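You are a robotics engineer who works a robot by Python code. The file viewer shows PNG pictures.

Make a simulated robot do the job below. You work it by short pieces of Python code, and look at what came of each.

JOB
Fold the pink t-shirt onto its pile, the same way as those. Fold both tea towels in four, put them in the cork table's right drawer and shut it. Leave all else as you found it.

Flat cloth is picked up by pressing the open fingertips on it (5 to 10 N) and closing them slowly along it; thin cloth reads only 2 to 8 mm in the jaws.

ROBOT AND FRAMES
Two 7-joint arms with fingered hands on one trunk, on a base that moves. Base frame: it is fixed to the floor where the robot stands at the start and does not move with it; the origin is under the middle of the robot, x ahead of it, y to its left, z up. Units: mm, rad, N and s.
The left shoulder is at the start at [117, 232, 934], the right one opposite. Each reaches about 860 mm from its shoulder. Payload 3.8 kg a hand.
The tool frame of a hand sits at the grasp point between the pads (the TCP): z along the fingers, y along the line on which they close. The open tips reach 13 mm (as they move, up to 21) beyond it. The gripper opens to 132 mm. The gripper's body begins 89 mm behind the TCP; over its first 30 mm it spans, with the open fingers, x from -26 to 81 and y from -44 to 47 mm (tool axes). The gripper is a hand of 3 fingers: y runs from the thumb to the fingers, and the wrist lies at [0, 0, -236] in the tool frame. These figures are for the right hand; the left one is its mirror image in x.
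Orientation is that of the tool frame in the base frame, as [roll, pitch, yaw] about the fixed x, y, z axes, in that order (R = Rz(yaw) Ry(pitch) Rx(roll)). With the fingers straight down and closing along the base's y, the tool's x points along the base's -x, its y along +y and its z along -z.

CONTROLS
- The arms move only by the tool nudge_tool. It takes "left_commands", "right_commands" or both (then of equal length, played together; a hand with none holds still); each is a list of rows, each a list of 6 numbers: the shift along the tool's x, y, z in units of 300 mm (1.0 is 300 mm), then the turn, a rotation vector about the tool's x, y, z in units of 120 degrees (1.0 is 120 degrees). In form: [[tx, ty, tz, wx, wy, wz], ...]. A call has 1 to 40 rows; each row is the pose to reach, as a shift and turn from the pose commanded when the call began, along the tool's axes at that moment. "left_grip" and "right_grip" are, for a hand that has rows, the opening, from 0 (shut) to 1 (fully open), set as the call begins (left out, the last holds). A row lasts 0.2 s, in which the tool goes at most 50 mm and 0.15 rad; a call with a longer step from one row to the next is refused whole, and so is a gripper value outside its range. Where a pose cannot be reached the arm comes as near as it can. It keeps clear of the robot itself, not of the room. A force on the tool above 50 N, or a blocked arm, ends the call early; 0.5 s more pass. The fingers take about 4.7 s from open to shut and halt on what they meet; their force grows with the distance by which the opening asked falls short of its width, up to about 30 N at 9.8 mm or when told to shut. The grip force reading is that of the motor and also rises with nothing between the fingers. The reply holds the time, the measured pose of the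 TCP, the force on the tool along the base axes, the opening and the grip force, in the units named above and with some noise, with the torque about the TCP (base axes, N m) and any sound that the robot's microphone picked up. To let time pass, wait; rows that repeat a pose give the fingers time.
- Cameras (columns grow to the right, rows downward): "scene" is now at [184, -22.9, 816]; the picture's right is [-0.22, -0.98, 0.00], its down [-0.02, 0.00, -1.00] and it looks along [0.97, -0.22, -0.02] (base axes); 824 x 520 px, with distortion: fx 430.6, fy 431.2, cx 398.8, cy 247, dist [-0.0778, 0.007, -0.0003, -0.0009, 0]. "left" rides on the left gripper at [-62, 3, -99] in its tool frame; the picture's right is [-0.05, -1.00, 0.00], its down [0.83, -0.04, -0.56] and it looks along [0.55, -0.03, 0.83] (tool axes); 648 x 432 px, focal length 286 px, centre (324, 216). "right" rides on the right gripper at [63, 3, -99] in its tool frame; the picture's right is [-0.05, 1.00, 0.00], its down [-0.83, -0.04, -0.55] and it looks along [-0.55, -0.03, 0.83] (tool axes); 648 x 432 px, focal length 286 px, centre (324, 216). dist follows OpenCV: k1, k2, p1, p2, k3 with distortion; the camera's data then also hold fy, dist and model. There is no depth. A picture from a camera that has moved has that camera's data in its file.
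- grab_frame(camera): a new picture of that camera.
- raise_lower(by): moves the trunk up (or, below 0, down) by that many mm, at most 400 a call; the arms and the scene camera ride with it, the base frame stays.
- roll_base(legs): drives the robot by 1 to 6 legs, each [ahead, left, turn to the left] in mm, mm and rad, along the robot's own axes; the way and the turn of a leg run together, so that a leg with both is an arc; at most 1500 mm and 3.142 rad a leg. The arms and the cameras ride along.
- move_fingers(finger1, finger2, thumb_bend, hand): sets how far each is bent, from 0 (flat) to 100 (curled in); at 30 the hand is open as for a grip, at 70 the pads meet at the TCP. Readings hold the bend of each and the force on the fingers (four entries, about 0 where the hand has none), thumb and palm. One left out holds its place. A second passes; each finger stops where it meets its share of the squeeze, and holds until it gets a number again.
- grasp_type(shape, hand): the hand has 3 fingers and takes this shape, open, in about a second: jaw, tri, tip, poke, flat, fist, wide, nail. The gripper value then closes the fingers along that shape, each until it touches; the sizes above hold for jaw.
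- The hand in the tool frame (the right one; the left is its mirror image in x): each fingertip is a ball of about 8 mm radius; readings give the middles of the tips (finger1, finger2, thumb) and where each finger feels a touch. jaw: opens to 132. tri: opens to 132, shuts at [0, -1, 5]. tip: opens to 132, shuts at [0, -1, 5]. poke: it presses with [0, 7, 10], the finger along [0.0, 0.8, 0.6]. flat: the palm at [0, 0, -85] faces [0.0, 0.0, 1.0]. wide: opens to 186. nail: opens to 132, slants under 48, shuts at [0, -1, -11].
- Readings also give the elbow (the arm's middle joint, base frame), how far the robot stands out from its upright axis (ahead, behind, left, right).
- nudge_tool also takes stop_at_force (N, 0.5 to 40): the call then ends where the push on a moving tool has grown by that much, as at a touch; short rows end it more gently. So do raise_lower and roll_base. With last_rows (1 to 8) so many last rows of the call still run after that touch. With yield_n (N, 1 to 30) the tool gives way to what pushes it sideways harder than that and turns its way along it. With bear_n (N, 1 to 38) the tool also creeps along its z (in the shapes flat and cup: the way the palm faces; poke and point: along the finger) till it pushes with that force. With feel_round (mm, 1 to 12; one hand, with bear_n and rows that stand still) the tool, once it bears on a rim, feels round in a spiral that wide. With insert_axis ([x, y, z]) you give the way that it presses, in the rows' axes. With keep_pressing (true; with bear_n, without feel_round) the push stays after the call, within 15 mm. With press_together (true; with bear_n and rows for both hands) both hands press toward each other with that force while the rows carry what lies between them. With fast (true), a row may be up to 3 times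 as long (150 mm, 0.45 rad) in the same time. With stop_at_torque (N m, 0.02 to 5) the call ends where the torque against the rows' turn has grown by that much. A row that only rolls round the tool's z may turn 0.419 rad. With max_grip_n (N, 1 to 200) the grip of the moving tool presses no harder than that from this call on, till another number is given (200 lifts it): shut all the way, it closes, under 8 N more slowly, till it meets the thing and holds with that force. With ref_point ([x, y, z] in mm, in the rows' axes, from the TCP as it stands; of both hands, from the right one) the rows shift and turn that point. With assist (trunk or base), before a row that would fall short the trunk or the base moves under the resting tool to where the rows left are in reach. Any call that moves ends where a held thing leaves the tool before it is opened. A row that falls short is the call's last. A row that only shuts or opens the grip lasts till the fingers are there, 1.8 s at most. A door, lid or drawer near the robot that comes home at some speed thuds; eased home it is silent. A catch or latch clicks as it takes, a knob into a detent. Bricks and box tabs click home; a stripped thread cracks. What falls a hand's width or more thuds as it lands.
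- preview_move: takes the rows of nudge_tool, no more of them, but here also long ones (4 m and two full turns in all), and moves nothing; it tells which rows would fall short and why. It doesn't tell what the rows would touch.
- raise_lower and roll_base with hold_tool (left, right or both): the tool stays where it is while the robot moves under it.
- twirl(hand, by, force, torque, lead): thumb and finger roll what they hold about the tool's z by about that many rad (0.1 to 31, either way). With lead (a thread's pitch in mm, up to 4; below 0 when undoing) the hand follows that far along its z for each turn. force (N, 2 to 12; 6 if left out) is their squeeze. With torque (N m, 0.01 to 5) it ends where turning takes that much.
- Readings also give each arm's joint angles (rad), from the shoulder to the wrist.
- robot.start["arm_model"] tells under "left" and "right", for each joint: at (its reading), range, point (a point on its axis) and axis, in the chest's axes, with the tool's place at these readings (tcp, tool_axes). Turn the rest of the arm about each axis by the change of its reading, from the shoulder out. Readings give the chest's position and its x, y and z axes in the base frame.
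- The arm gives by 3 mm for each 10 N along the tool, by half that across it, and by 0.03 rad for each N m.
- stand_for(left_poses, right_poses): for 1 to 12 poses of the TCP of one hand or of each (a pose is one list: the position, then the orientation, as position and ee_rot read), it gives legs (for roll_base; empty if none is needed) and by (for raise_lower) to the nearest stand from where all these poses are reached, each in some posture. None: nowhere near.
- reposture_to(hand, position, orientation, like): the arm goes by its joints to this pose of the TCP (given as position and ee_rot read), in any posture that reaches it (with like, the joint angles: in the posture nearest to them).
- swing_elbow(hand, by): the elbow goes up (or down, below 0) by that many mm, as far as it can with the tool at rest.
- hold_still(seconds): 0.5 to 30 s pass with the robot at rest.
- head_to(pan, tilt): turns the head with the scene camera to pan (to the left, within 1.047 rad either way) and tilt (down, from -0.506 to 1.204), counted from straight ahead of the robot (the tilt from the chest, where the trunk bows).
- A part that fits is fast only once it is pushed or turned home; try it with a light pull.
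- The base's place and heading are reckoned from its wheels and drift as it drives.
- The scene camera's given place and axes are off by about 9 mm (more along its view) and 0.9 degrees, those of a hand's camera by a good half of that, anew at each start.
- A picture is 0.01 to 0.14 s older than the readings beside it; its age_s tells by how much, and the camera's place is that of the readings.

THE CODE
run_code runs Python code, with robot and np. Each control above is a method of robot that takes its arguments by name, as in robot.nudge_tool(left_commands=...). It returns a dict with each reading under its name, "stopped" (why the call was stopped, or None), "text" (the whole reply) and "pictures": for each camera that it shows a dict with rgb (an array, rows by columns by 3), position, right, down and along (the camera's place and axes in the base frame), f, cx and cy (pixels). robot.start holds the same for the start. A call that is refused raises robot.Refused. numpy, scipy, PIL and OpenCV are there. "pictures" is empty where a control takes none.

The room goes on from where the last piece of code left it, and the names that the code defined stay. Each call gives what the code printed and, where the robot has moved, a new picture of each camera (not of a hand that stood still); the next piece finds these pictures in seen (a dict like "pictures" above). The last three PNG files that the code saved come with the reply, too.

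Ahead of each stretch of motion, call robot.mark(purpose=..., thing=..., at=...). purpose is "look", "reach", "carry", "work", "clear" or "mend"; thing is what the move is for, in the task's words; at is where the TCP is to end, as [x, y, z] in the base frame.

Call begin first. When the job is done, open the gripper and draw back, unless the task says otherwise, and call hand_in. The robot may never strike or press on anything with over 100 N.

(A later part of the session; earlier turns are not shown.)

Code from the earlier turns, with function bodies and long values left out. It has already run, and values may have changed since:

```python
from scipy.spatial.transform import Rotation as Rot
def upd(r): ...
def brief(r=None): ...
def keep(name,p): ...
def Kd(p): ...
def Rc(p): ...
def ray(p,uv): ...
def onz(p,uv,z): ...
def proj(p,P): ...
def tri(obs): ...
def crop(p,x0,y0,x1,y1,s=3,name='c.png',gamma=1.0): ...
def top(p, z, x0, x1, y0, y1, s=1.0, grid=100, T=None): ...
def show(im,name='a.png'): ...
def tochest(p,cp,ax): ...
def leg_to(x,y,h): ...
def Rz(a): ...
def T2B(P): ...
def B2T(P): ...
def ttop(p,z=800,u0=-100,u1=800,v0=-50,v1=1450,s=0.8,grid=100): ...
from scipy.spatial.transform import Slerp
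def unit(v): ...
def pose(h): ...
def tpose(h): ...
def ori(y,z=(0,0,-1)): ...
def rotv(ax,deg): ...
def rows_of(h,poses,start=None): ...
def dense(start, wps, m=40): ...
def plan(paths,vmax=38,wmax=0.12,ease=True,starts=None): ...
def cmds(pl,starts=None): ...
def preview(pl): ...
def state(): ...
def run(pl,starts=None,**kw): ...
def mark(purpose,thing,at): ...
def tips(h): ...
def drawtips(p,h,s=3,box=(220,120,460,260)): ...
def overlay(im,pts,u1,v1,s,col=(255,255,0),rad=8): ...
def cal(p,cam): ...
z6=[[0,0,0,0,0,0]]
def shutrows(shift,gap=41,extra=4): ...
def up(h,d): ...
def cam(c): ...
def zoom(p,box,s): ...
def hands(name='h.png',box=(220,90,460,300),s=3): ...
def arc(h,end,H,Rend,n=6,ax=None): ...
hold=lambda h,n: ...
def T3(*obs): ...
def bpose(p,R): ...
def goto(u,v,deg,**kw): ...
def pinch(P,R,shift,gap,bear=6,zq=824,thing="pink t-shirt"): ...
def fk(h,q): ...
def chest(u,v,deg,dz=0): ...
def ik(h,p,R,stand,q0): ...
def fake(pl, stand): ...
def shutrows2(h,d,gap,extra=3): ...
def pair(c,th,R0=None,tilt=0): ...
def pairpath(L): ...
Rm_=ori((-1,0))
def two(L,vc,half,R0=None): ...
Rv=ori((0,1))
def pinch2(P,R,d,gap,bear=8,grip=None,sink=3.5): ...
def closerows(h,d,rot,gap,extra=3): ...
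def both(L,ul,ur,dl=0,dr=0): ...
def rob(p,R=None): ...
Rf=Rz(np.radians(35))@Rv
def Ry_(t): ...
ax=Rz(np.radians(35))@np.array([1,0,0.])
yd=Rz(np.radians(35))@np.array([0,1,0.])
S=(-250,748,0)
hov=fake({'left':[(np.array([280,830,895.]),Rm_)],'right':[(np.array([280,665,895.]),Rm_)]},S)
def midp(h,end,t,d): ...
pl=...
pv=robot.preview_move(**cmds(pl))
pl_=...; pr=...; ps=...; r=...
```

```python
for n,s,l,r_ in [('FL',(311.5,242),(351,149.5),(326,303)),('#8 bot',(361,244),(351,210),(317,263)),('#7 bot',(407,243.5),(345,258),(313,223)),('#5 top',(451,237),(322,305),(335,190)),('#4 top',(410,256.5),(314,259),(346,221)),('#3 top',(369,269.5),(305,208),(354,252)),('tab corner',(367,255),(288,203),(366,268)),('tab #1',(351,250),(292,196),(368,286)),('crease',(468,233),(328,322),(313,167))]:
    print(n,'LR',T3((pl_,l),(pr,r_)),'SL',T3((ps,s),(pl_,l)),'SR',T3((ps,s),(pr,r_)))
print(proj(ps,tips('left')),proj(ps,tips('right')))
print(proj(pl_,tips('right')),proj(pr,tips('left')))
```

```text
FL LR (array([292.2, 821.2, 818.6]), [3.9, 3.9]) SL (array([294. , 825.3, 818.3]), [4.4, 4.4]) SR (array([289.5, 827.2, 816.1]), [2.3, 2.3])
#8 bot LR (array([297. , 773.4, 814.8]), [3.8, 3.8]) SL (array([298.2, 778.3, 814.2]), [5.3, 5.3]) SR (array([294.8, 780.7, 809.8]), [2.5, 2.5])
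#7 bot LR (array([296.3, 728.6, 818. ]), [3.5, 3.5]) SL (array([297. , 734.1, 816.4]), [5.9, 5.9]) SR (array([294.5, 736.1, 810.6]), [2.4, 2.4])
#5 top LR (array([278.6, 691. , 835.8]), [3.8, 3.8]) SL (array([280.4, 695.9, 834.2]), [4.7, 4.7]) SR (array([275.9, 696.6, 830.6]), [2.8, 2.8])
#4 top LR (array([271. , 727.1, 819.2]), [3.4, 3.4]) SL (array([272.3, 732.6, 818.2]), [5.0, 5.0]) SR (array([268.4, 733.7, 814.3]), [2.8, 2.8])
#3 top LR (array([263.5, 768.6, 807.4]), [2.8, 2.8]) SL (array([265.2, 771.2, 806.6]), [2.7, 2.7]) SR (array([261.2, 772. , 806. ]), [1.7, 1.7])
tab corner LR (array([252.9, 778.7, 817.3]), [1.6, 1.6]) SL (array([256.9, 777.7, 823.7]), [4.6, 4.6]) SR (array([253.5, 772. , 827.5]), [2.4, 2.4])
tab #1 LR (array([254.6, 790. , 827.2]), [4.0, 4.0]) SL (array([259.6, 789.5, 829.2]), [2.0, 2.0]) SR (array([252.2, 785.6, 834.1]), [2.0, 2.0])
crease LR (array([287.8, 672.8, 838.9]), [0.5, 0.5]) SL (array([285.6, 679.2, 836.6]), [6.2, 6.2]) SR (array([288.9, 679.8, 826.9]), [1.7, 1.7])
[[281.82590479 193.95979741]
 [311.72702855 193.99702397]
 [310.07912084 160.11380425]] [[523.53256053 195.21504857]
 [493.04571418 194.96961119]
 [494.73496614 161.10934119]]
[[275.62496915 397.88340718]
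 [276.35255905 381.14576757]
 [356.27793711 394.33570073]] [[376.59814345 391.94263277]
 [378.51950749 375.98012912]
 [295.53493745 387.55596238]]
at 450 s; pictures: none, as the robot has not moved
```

```python
mark('mend','green tea towel',(274,685,815))
Q=Rz(np.radians(13)); ax=Q@np.array([1,0,0.]); yd=Q@np.array([0,1,0.])
Rc_=rotv(ax,5)@Q@Rv
Rl=rotv((1,0,0),-15)@rotv((0,1,0),10)@Rm_   # wrist leans left, thumb low
print(Rl[:,1],Rl[:,2])
W={'right':[(np.array([276,672,885.]),Rz(np.radians(-45))@Rm_),(np.array([274,685,856.]),Rc_)],'left':[(np.array([245,828,892.]),rotv((1,0,0),-8)@rotv((0,1,0),5)@Rm_),(np.array([216,815,880.]),Rl)]}
pl=plan(W,vmax=25); pv=robot.preview_move(**cmds(pl)); print(pv['text'][:100])
if 'every row' in pv['text']:
    run(pl); state()
    pr=cam('right'); b=ttop(pr,822,200,340,600,800,4,20); overlay(b,[B2T(t) for t in tips('right')],340,800,4); show(b,'t.png')
```

```text
[-0.98480775  0.04494346  0.16773126] [-0.17364818 -0.254887   -0.95125124]
every row is in reach
left fingertips at the last pose, as now bent (base frame): [[1296.0, 269.0, 8
left joints allow a turn about the tool's z of: [3.84, -2.094]
right joints allow a turn about the tool's z of: [3.84, -2.094]
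stops so far: 2
t=453.6 stopped=None 
 left: [215.6 815.1 879.9] y=[-0.98  0.04  0.17] z=[-0.17 -0.26 -0.95] F=[-0.6  0.3  0.3] gap=43.0 gf=0.1 ff=[0.1, 0.1, 0.0, 0.0, 0.1, 0.0] q=[1.443, 0.761, -1.36, 1.466, -1.344, 1.274, 0.92] elb=[  76. 1107. 1160.]
 right: [274.1 685.  855.5] y=[-0.22  0.97  0.09] z=[-0.02  0.08 -1.  ] F=[ 0.1  0.  -0.2] gap=43.0 gf=0.0 ff=[0.0, 0.0, 0.1, 0.1, 0.0, 0.0] q=[1.503, 0.592, -1.428, 1.255, 1.6, -1.29, -0.85] elb=[  87.  444. 1157.]
 base [-251.  749.] -0.4 chest [-267.  751. 1183.]
at 454 s; pictures: scene, right, left, t.png
```

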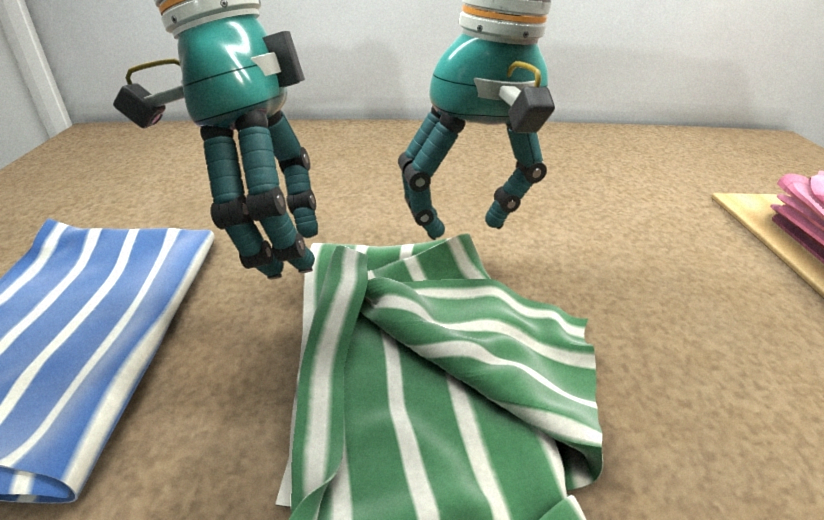

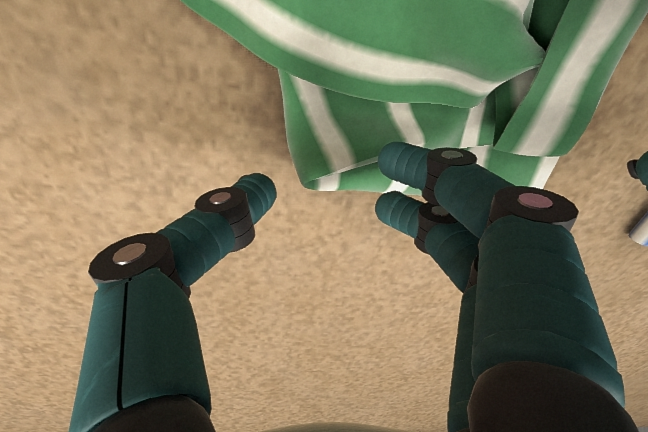

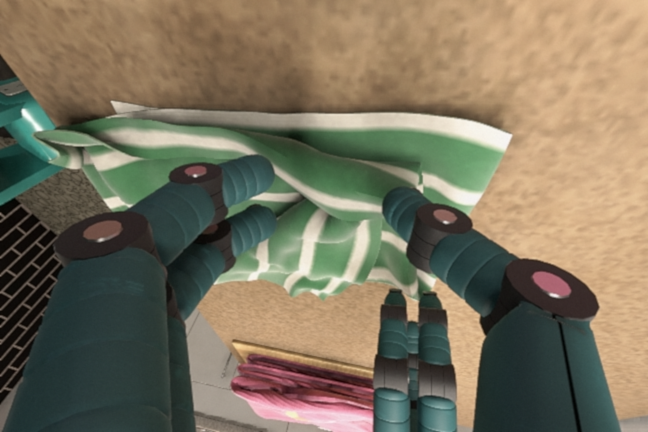

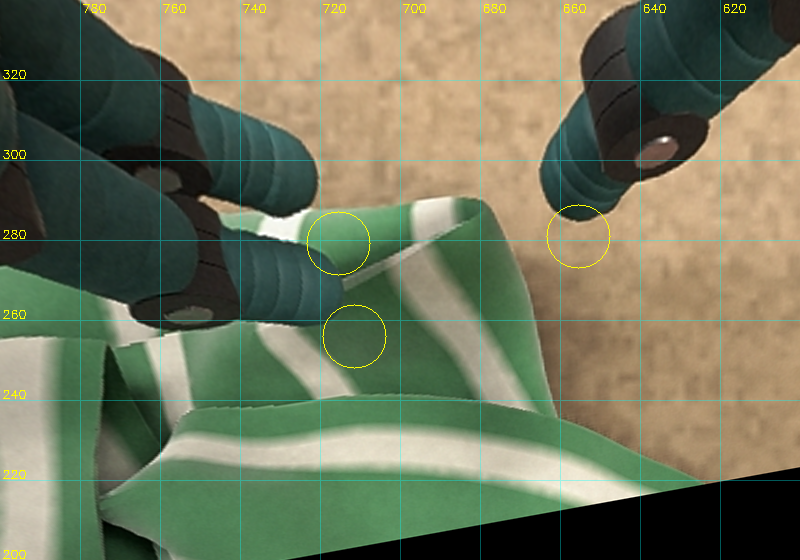

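```python
Rc_=rotv((1,0,0),5)@Rz(np.radians(3))@Rv
run(plan({'right':[(np.array([264,682,842.]),Rc_),(np.array([263,681,822.]),Rc_)]},vmax=12))
upd(robot.nudge_tool(right_commands=z6*7,bear_n=8)); state(); a=cam('right')['rgb']
r=upd(robot.nudge_tool(right_commands=closerows('right',(0,-3,-4),(-1,0,0),44),right_grip=0,bear_n=8)); state()
show(np.hstack([a,cam('right')['rgb']]),'h.png')
```

```text
right joints allow a turn about the tool's z of: [3.665, -2.269]
stops so far: 2
t=456.9 stopped=None 
 left: [215.1 815.1 879.3] y=[-0.98  0.04  0.17] z=[-0.17 -0.26 -0.95] F=[-0.7  0.2  0.3] gap=43.0 gf=0.0 ff=[0.0, 0.1, 0.0, 0.0, 0.0, 0.1] q=[1.443, 0.757, -1.36, 1.463, -1.344, 1.274, 0.916] elb=[  76. 1107. 1160.]
 right: [262.8 682.  815.1] y=[-0.05  1.    0.08] z=[-0.    0.08 -1.  ] F=[-0.8 -0.8  7.8] gap=43.7 gf=0.1 ff=[0.0, 0.0, 0.0, 0.0, 7.8, 0.0] q=[1.436, 0.581, -1.452, 1.279, 1.529, -1.227, -0.646] elb=[  83.  441. 1135.]
 base [-251.  749.] -0.4 chest [-268.  751. 1182.]
t=459.6 stopped=None 
 left: [215.7 815.  880.5] y=[-0.99  0.04  0.17] z=[-0.17 -0.26 -0.95] F=[-0.9  0.2  0.2] gap=43.0 gf=0.1 ff=[0.0, 0.0, 0.1, 0.1, 0.1, 0.0] q=[1.445, 0.759, -1.36, 1.464, -1.344, 1.274, 0.918] elb=[  76. 1107. 1160.]
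 right: [263.  680.2 813.6] y=[-0.05  1.    0.07] z=[ 0.    0.07 -1.  ] F=[-0.5  1.8  5.9] gap=13.6 gf=30.4 ff=[0.0, 0.0, 0.1, 0.0, 0.0, 0.0] q=[1.435, 0.585, -1.452, 1.285, 1.522, -1.225, -0.644] elb=[  83.  439. 1134.]
 base [-251.  749.] -0.4 chest [-267.  751. 1182.]
at 460 s; pictures: scene, right, h.png
```

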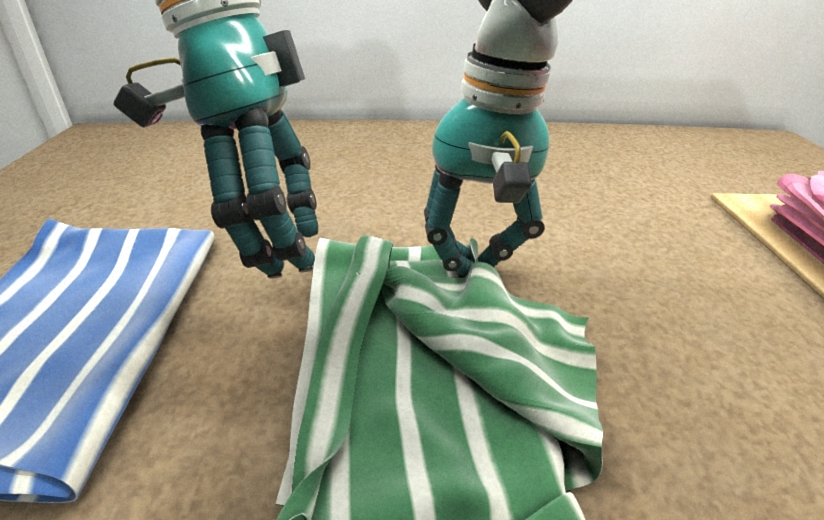

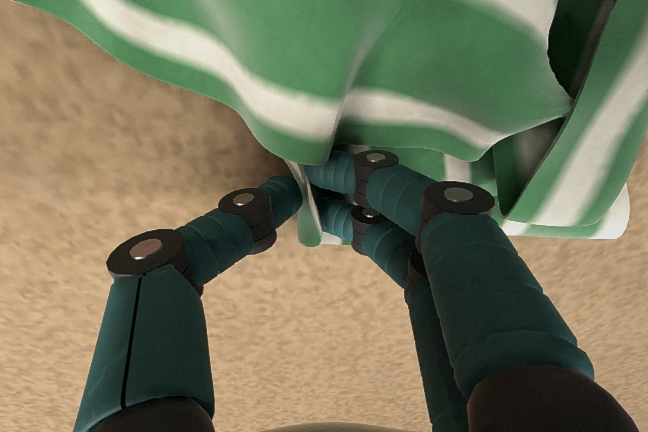

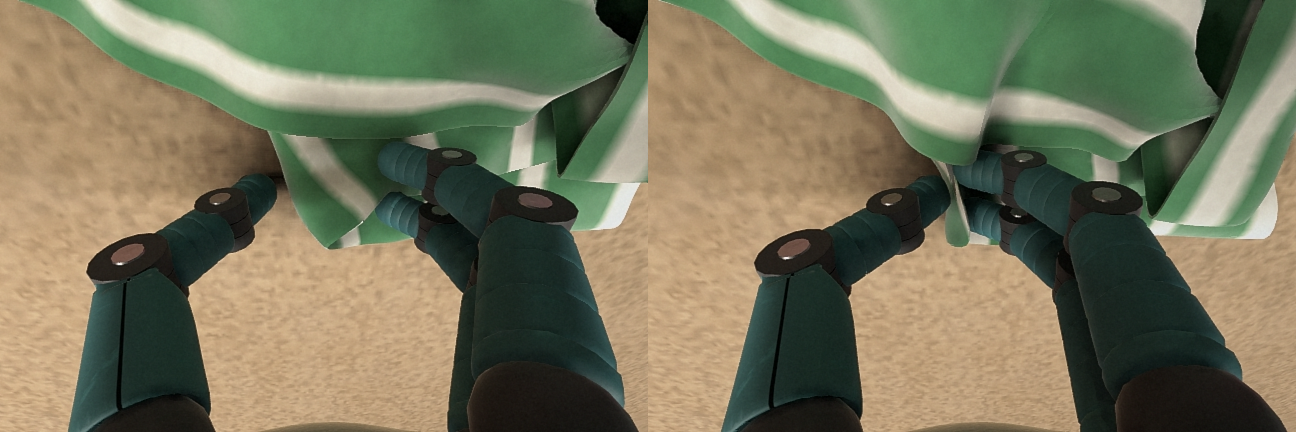

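```python
ps,pl_,pr=cam('scene'),cam('left'),cam('right')
crop(ps,285,215,505,345,5,'c.png',0.7)
crop(pr,420,60,648,260,5,'d.png',0.7)
crop(pl_,300,100,520,300,5,'e.png',0.7)
```

```text
at 460 s; pictures: c.png, d.png, e.png
```

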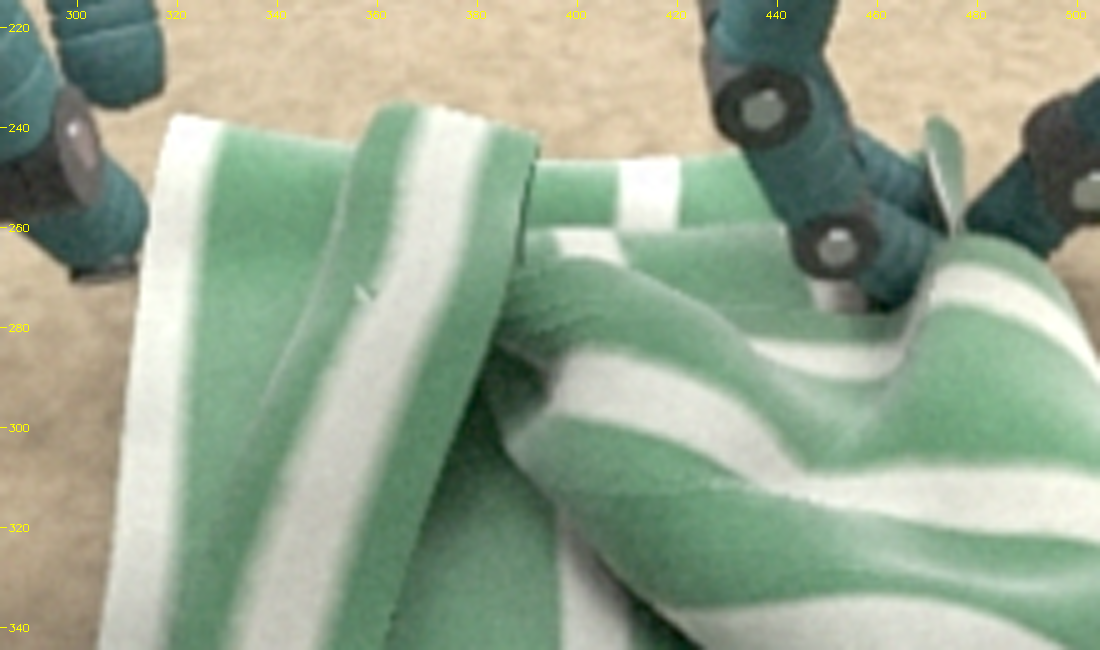

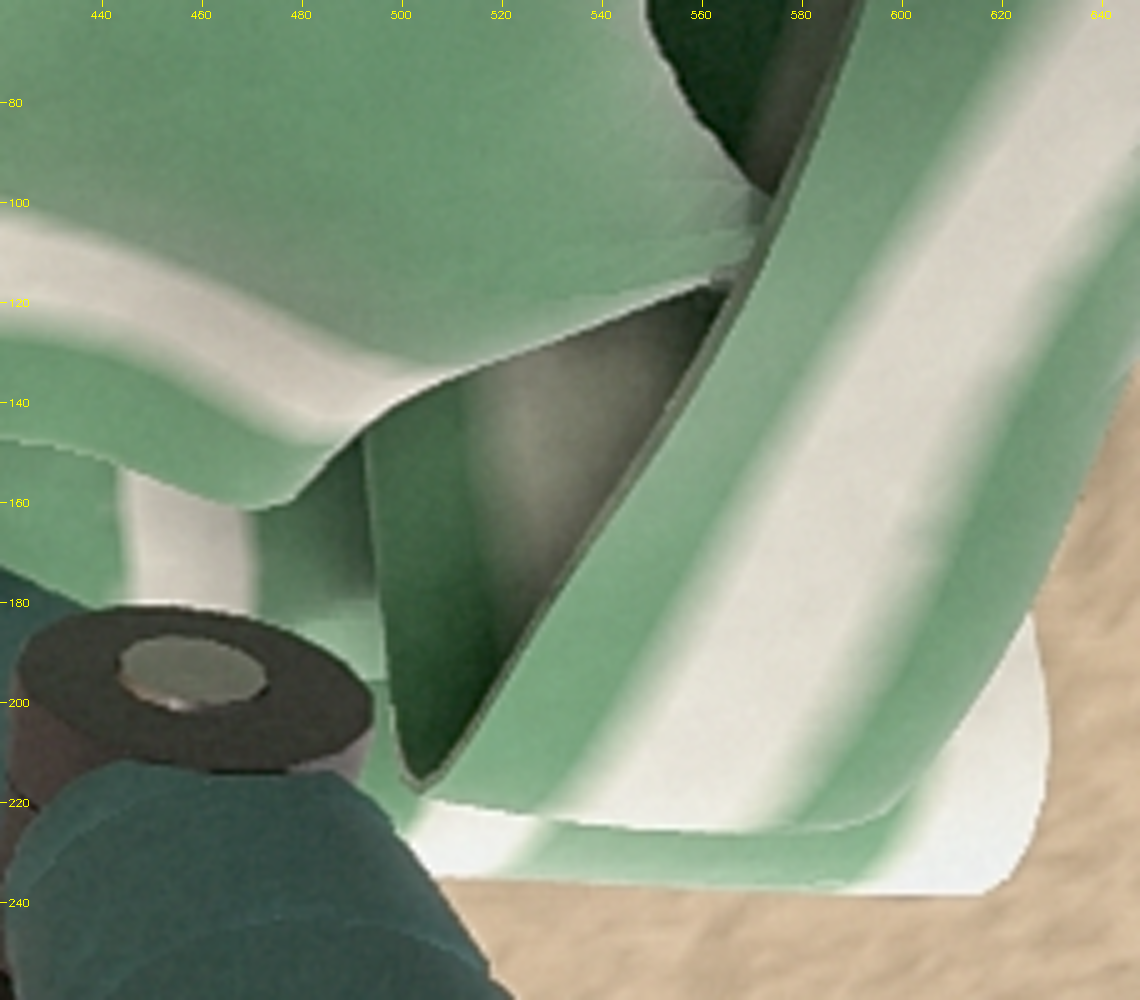

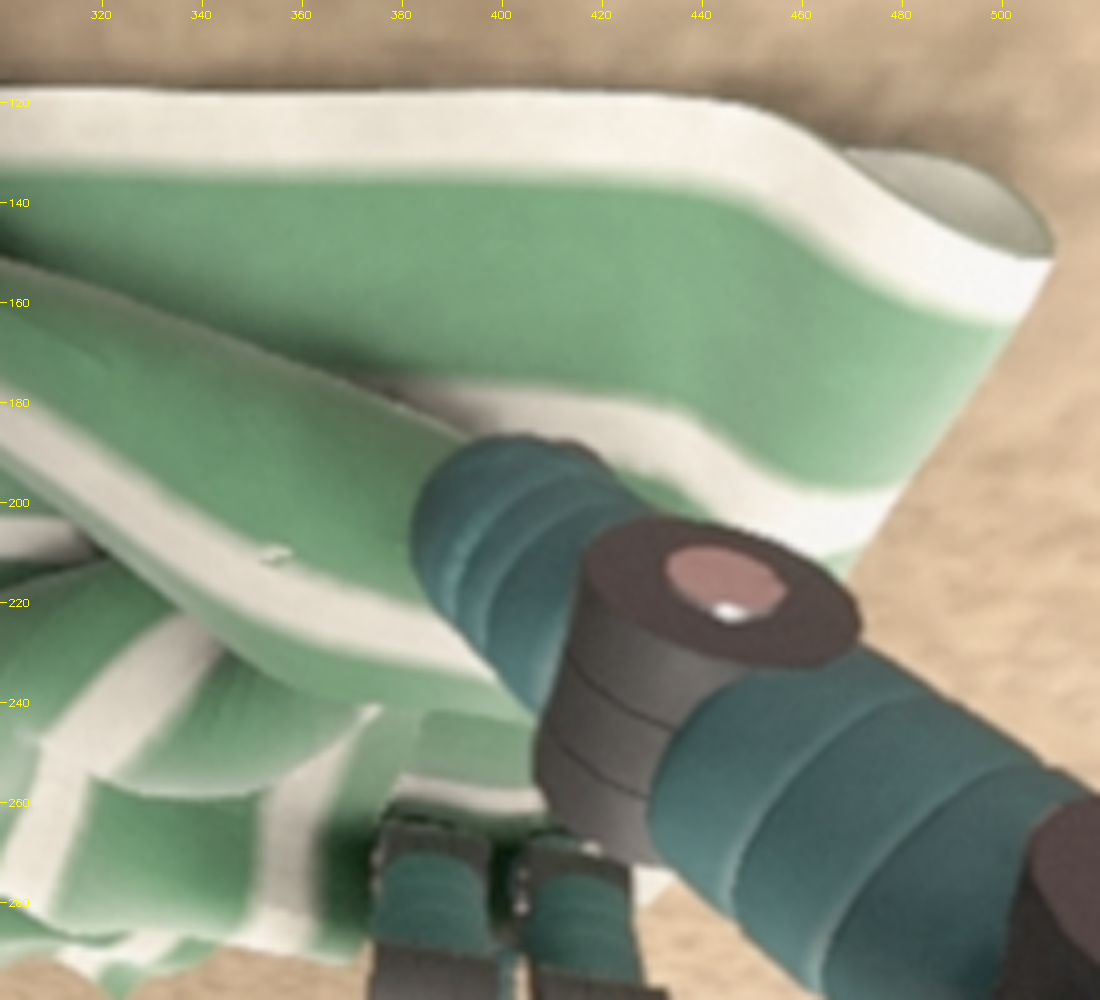

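```python
# scene offset from the right hand's tips
print(proj(ps,tips('right')),proj(ps,tips('left')))
d=np.array([-6.,3.])
print('tab corner',T3((ps,np.array([392,241.])-d),(pr,(504,217))))
print('tab #1',T3((ps,np.array([375,237.])-d),(pr,(552,225))))
print('FL',T3((ps,np.array([319,238.])-d),(pr,(616,238))),T3((ps,np.array([319,238.])-d),(pl_,(510,151))))
print('glitch',T3((ps,np.array([358,273.])-d),(pl_,(355,211))))
print('#3 top',T3((ps,np.array([402,260.])-d),(pr,(458,194))))
```

```text
[[474.02379278 272.42591433]
 [468.72517547 256.72551288]
 [490.89517972 264.19296959]] [[280.00650374 258.02170766]
 [312.48197097 250.5809217 ]
 [314.48958393 218.3846095 ]]
tab corner (array([265.2, 745.7, 836.2]), [2.8, 2.8])
tab #1 (array([266. , 760.9, 840.4]), [2.2, 2.2])
FL (array([287.8, 814.2, 824.9]), [2.4, 2.4]) (array([298.3, 815.4, 822.5]), [1.9, 1.9])
glitch (array([224.9, 772.9, 838.4]), [2.3, 2.3])
#3 top (array([265.1, 737. , 816.8]), [1.7, 1.7])
at 460 s; pictures: none, as the robot has not moved
```

```python
mark('mend','green tea towel',(233,845,825))
Rl=rotv((1,0,0),-18)@rotv((0,1,0),10)@Rm_
t=Rl@np.array([0,-30.5,4.3]); P=np.array([252,757,824.])-t; print(P)
pl=plan({'left':[(P+[0,14,34],Rl),(P+[0,2,14],Rl),(P,Rl)]},vmax=16)
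pv=robot.preview_move(**cmds(pl)); print(pv['text'][:100])
if 'every row' in pv['text']:
    r=run(pl,stop_at_force=4); state()
    upd(robot.nudge_tool(left_commands=z6*6,bear_n=3)); state(); print(B2T(tips('left')[2]))
```

```text
[222.7100507  759.94522328 833.06446522]
every row is in reach
left fingertips at the last pose, as now bent (base frame): [[1283.0, 215.0, 8
left joints allow a turn about the tool's z of: [3.84, -2.793]
stops so far: 2
t=463.5 stopped=None 
 left: [222.1 759.6 832.9] y=[-0.98  0.06  0.16] z=[-0.17 -0.3  -0.94] F=[-1.   0.4  0.5] gap=43.0 gf=0.0 ff=[0.0, 0.1, 0.0, 0.1, 0.1, 0.0] q=[1.396, 0.583, -1.374, 1.297, -1.377, 1.192, 0.876] elb=[  85. 1061. 1125.]
 right: [263.  680.5 813.9] y=[-0.05  1.    0.07] z=[ 0.    0.07 -1.  ] F=[-0.9  1.4  6.9] gap=12.4 gf=29.4 ff=[0.1, 0.0, 0.1, 0.1, 0.0, 0.0] q=[1.435, 0.585, -1.452, 1.285, 1.522, -1.225, -0.642] elb=[  83.  440. 1135.]
 base [-251.  749.] -0.4 chest [-268.  751. 1182.]
t=464.9 stopped=None 
 left: [221.7 758.6 829.1] y=[-0.98  0.06  0.16] z=[-0.17 -0.3  -0.94] F=[-0.8  0.9  1.8] gap=43.7 gf=0.1 ff=[0.0, 0.0, 0.0, 0.1, 0.0, 0.0] q=[1.393, 0.578, -1.377, 1.292, -1.382, 1.187, 0.876] elb=[  85. 1059. 1123.]
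 right: [263.  680.5 813.9] y=[-0.05  1.    0.07] z=[ 0.    0.07 -1.  ] F=[-0.6  1.3  7. ] gap=12.4 gf=30.1 ff=[0.0, 0.0, 0.0, 0.1, 0.0, 0.1] q=[1.435, 0.585, -1.454, 1.285, 1.522, -1.225, -0.642] elb=[  83.  440. 1135.]
 base [-251.  749.] -0.4 chest [-268.  751. 1182.]
[251.3885617  755.87272248 820.66512853]
at 465 s; pictures: scene, left
```

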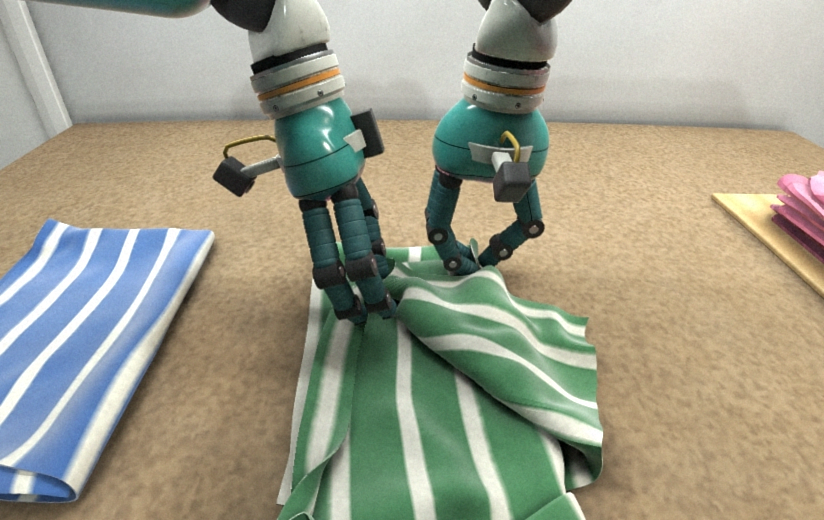

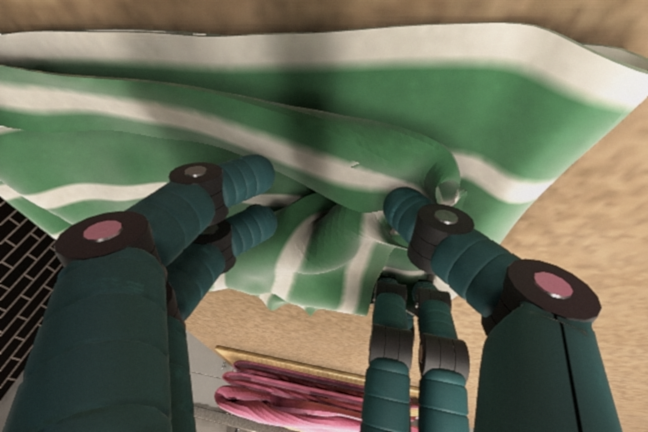

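```python
p0,R0=tpose('left')
pl=plan({'left':[(p0+[6,45,-1],R0),(p0+[11,88,-3],R0)]},vmax=8)
r=run(pl,bear_n=2.5); state()
p1,_=tpose('left')
run(plan({'left':[(p1+[4,14,18],R0),(np.array([248,835,885.]),rotv((1,0,0),-8)@rotv((0,1,0),6)@Rm_)]},vmax=20),left_grip=0.42); state()
ps,pl_,pr=cam('scene'),cam('left'),cam('right')
crop(ps,255,205,505,345,5,'c.png',0.7)
show(ttop(pl_,812,170,340,700,880,4,20),'t.png')
```

```text
left joints allow a turn about the tool's z of: [3.665, -2.269]
stops so far: 2
t=468.5 stopped=None 
 left: [231.9 842.  824.8] y=[-0.99  0.07  0.15] z=[-0.17 -0.31 -0.94] F=[-1.9 -2.6  9.3] gap=43.5 gf=0.0 ff=[0.0, 0.0, 0.1, 0.0, 12.0, 0.0] q=[1.326, 0.754, -1.353, 1.344, -1.353, 1.197, 0.724] elb=[  65. 1117. 1125.]
 right: [262.7 680.5 813.9] y=[-0.05  1.    0.08] z=[ 0.    0.08 -1.  ] F=[-0.1  1.8  6.8] gap=12.4 gf=29.9 ff=[0.1, 0.0, 0.0, 0.0, 0.1, 0.0] q=[1.435, 0.583, -1.452, 1.283, 1.522, -1.223, -0.644] elb=[  83.  440. 1135.]
 base [-251.  749.] -0.4 chest [-268.  751. 1183.]
left joints allow a turn about the tool's z of: [3.84, -2.094]
stops so far: 2
t=470.5 stopped=None 
 left: [248.8 837.  880. ] y=[-0.99  0.01  0.12] z=[-0.12 -0.14 -0.98] F=[-0.9  0.2  0. ] gap=55.4 gf=0.0 ff=[0.0, 0.0, 0.0, 0.0, 0.1, 0.1] q=[1.497, 0.714, -1.4, 1.353, -1.412, 1.339, 0.915] elb=[  84. 1089. 1170.]
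 right: [262.9 680.4 813.9] y=[-0.05  1.    0.07] z=[ 0.    0.07 -1.  ] F=[-1.2  1.6  6.5] gap=12.2 gf=30.2 ff=[0.0, 0.0, 0.0, 0.0, 0.0, 0.0] q=[1.435, 0.585, -1.454, 1.285, 1.522, -1.225, -0.642] elb=[  83.  440. 1135.]
 base [-251.  749.] -0.4 chest [-268.  751. 1182.]
at 470 s; pictures: scene, left, c.png, t.png
```

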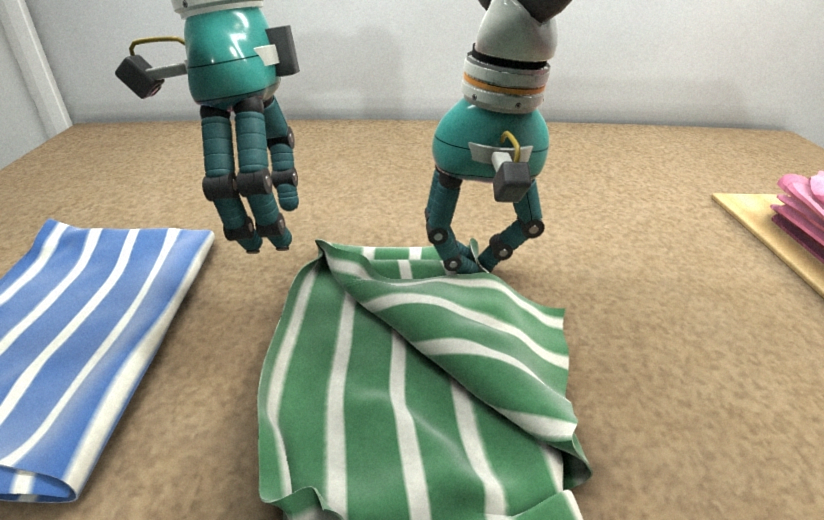

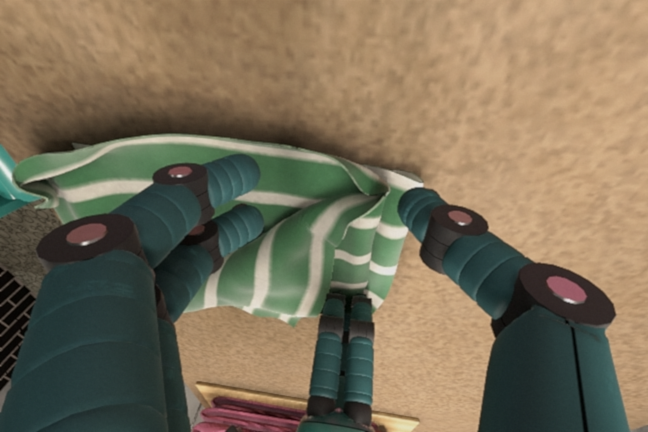

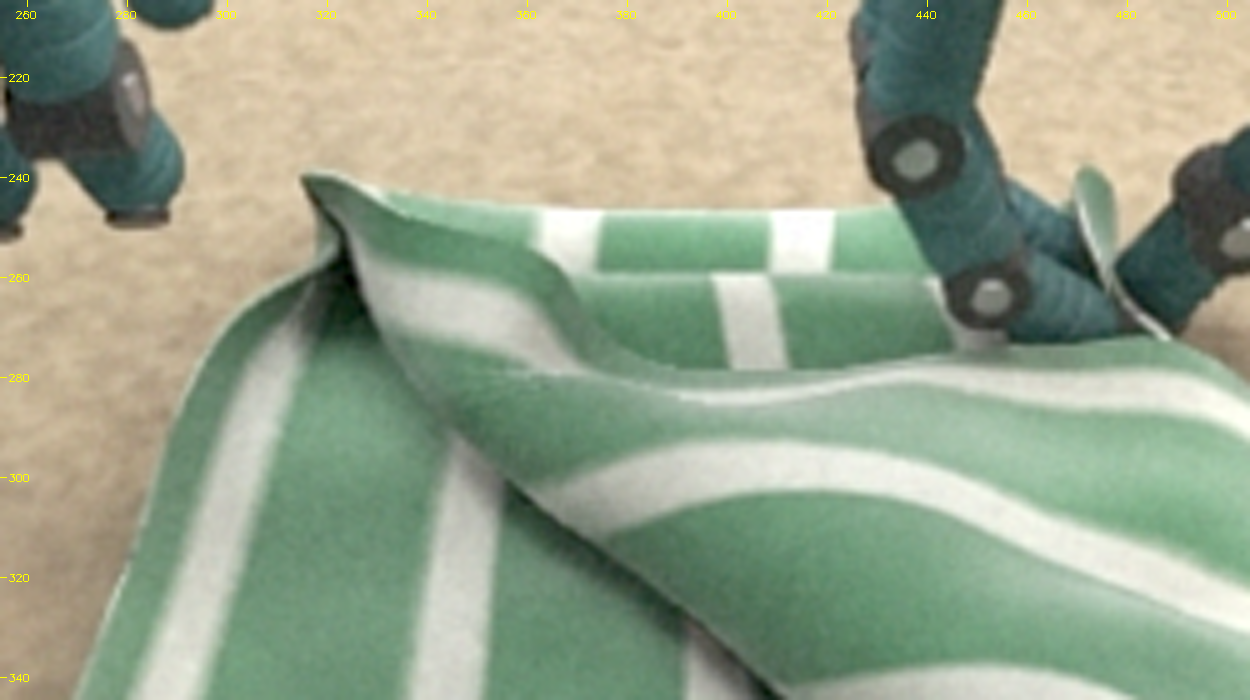

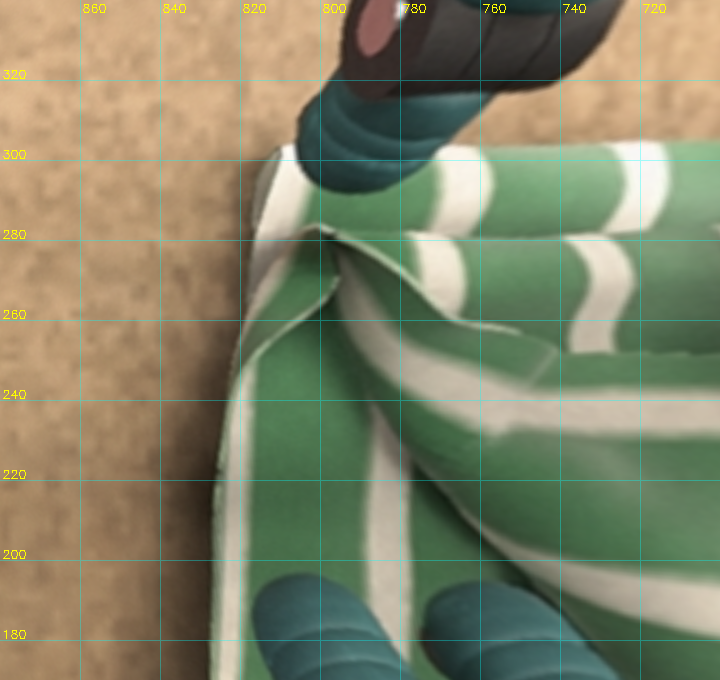

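```python
mark('reach','green tea towel',(240,800,818))
Rl=rotv((1,0,0),-4)@rotv((0,1,0),5)@Rm_
t=Rl@np.array([0,-34,4.3]); P=np.array([296,799,820.])-t; print(P)
pl=plan({'left':[(P+[2,6,30],Rl),(P+[1,0,14],Rl),(P,Rl)]},vmax=16)
r=run(pl,left_grip=0.38)
upd(robot.nudge_tool(left_commands=z6*8,bear_n=9)); state(); print([B2T(t).round(1) for t in tips('left')])
```

```text
[262.50414996 799.50552045 827.22927929]
left joints allow a turn about the tool's z of: [3.84, -2.094]
stops so far: 2
t=474.5 stopped=None 
 left: [262.1 799.9 822. ] y=[-1.    0.    0.07] z=[-0.07 -0.07 -1.  ] F=[-1.9  3.5 10.3] gap=48.8 gf=0.0 ff=[0.0, 0.1, 0.1, 0.0, 0.0, 0.1] q=[1.477, 0.518, -1.47, 1.169, -1.513, 1.281, 0.934] elb=[  93. 1033. 1140.]
 right: [262.8 680.6 813.9] y=[-0.05  1.    0.08] z=[ 0.    0.08 -1.  ] F=[0.1 1.5 7.2] gap=12.2 gf=30.2 ff=[0.0, 0.1, 0.1, 0.0, 0.1, 0.0] q=[1.435, 0.585, -1.454, 1.283, 1.522, -1.225, -0.644] elb=[  83.  440. 1134.]
 base [-251.  749.] -0.4 chest [-268.  751. 1182.]
[array([228.1, 811.4, 819.2]), array([229.4, 788.3, 820.5]), array([295.1, 799.6, 815.5])]
at 475 s; pictures: scene, left
```

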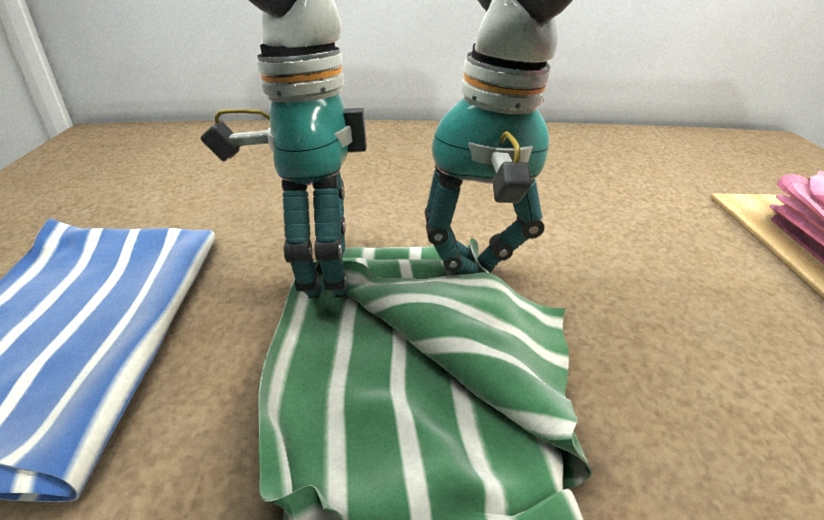

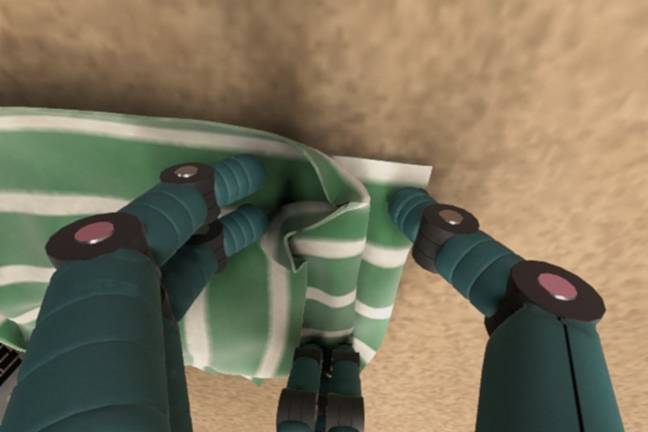

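```python
r=upd(robot.nudge_tool(left_commands=closerows('left',(-20,0,-5),(0,2,0),50),left_grip=0,bear_n=9)); state()
a=cam('left')['rgb']
mark('work','green tea towel',(250,800,870))
r=run(plan({'left':[(np.array([244,803,862.]),rotv((0,1,0),4)@Rm_)],'right':[(np.array([260,682,858.]),Rc_)]},vmax=14)); state()
show(np.hstack([a,cam('left')['rgb']]),'h.png')
```

```text
t=477.4 stopped=None 
 left: [243.1 799.5 820.1] y=[-0.99  0.    0.11] z=[-0.11 -0.07 -0.99] F=[ 0.8 -0.5  2.9] gap=13.8 gf=29.8 ff=[0.1, 0.1, 0.0, 0.0, 0.1, 0.1] q=[1.466, 0.541, -1.468, 1.232, -1.497, 1.292, 0.963] elb=[  92. 1041. 1139.]
 right: [262.9 680.4 814. ] y=[-0.05  1.    0.07] z=[ 0.    0.07 -1.  ] F=[-1.   1.7  5.3] gap=12.2 gf=29.6 ff=[0.0, 0.1, 0.0, 0.1, 0.0, 0.1] q=[1.436, 0.586, -1.452, 1.286, 1.522, -1.225, -0.641] elb=[  83.  439. 1135.]
 base [-251.  749.] -0.4 chest [-267.  751. 1182.]
left joints allow a turn about the tool's z of: [4.014, -1.92]
right joints allow a turn about the tool's z of: [3.491, -2.269]
stops so far: 2
t=480.3 stopped=None 
 left: [243.7 803.  860.9] y=[-1.    0.    0.08] z=[-0.08  0.   -1.  ] F=[-0.9 -0.   0. ] gap=11.5 gf=30.1 ff=[0.0, 0.0, 0.1, 0.0, 0.0, 0.0] q=[1.548, 0.565, -1.477, 1.307, -1.506, 1.368, 1.045] elb=[  95. 1041. 1168.]
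 right: [260.3 680.1 854.5] y=[-0.05  1.    0.08] z=[-0.    0.08 -1.  ] F=[-0.1  0.6 -0.7] gap=12.0 gf=29.5 ff=[0.1, 0.0, 0.0, 0.0, 0.0, 0.0] q=[1.48, 0.632, -1.412, 1.354, 1.557, -1.292, -0.618] elb=[  85.  430. 1155.]
 base [-251.  749.] -0.4 chest [-267.  751. 1183.]
at 480 s; pictures: scene, right, left, h.png
```

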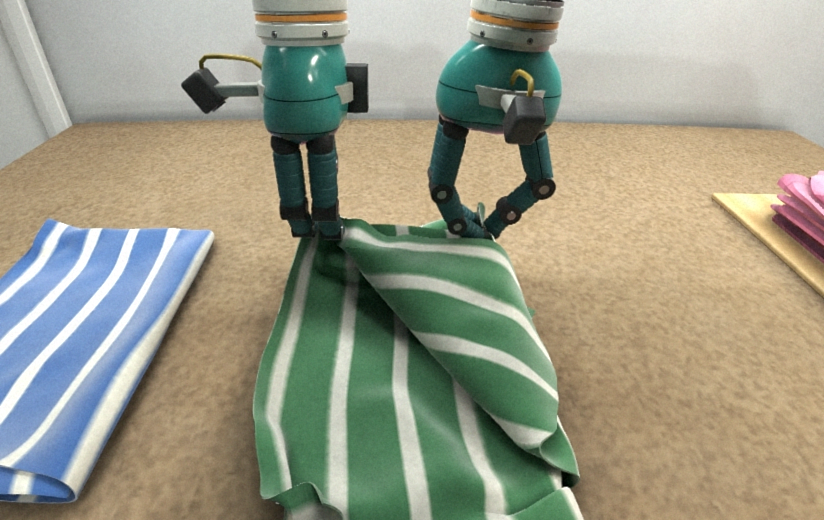

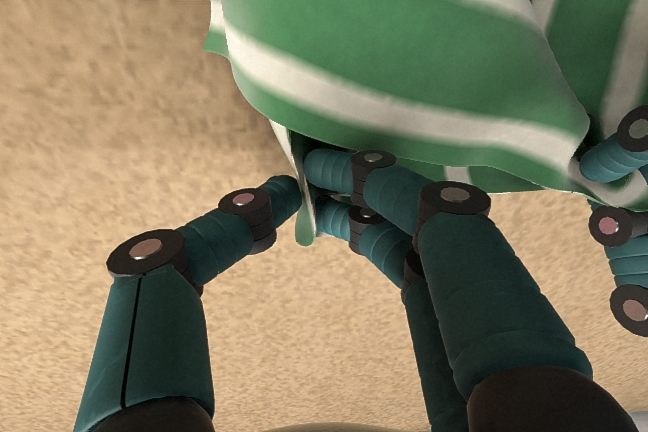

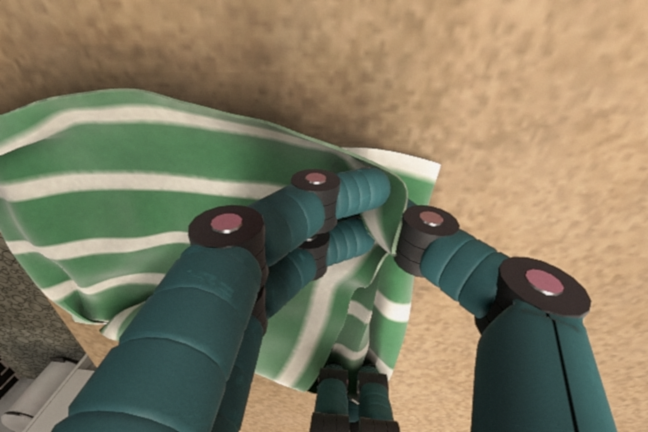

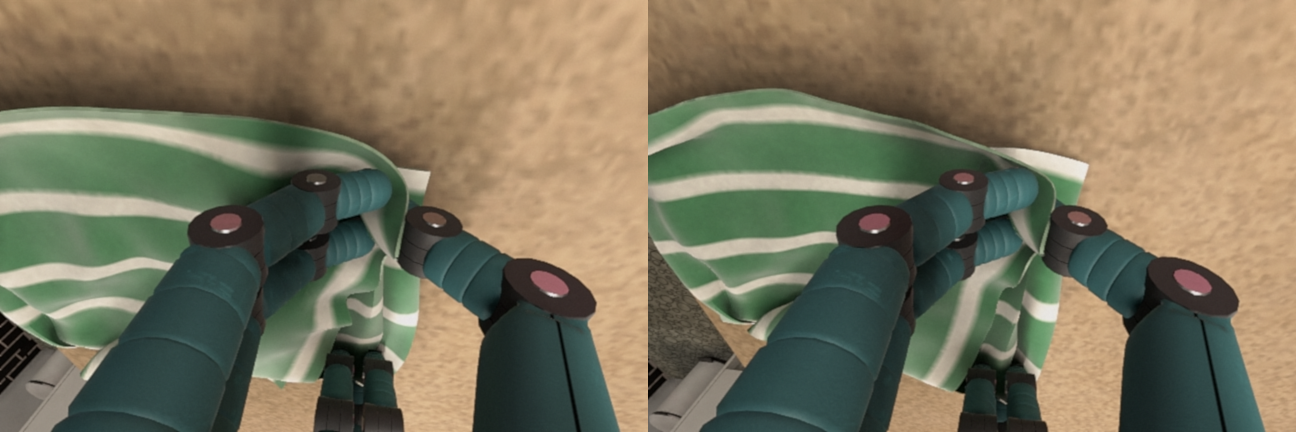

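```python
ps,pl_,pr=cam('scene'),cam('left'),cam('right')
crop(pl_,280,120,480,400,4,'e.png',0.7)
for n,uv in [('FL',(440,163)),('#8',(410,313)),('#7',(392,368))]:
    print(n,[B2T(onz(pl_,uv,z)).round() for z in (806,815,825,835,845)])
print(B2T(pl_['position']))
```

```text
FL [array([302., 805., 806.]), array([299., 808., 815.]), array([295., 812., 825.]), array([292., 816., 835.]), array([288., 820., 845.])]
#8 [array([313., 677., 806.]), array([309., 688., 815.]), array([305., 700., 825.]), array([301., 713., 835.]), array([296., 725., 845.])]
#7 [array([314., 595., 806.]), array([310., 611., 815.]), array([306., 629., 825.]), array([301., 646., 835.]), array([297., 664., 845.])]
[246.59349292 864.90143395 959.69903165]
at 480 s; pictures: e.png
```

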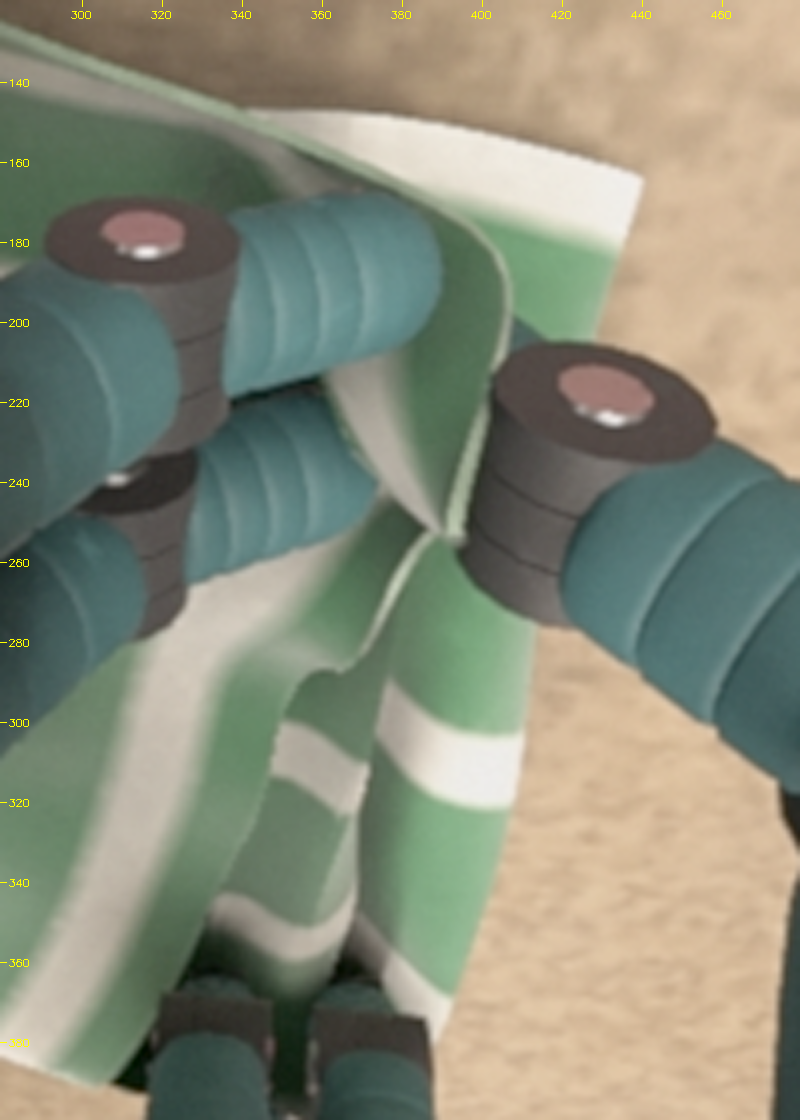

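```python
r=run(plan({'left':[(np.array([205,806,935.]),rotv((0,1,0),2)@Rm_)],'right':[(np.array([220,678,932.]),Rc_)]},vmax=16)); state()
ps,pl_,pr=cam('scene'),cam('left'),cam('right')
```

```text
left joints allow a turn about the tool's z of: [4.189, -1.745]
right joints allow a turn about the tool's z of: [3.491, -2.443]
stops so far: 2
t=482.6 stopped=None 
 left: [205.6 805.7 934.7] y=[-1.    0.    0.04] z=[-0.04  0.   -1.  ] F=[-1.1 -0.8  0.1] gap=11.3 gf=30.1 ff=[0.0, 0.0, 0.0, 0.1, 0.0, 0.1] q=[1.646, 0.71, -1.424, 1.604, -1.473, 1.431, 1.223] elb=[  89. 1074. 1214.]
 right: [220.2 677.7 931.1] y=[-0.05  0.99  0.09] z=[-0.    0.09 -1.  ] F=[-0.3  1.4 -0.5] gap=9.9 gf=30.1 ff=[0.0, 0.0, 0.1, 0.1, 0.0, 0.0] q=[1.576, 0.775, -1.363, 1.623, 1.627, -1.375, -0.466] elb=[  76.  398. 1201.]
 base [-251.  749.] -0.4 chest [-267.  751. 1182.]
at 483 s; pictures: scene, right, left
```

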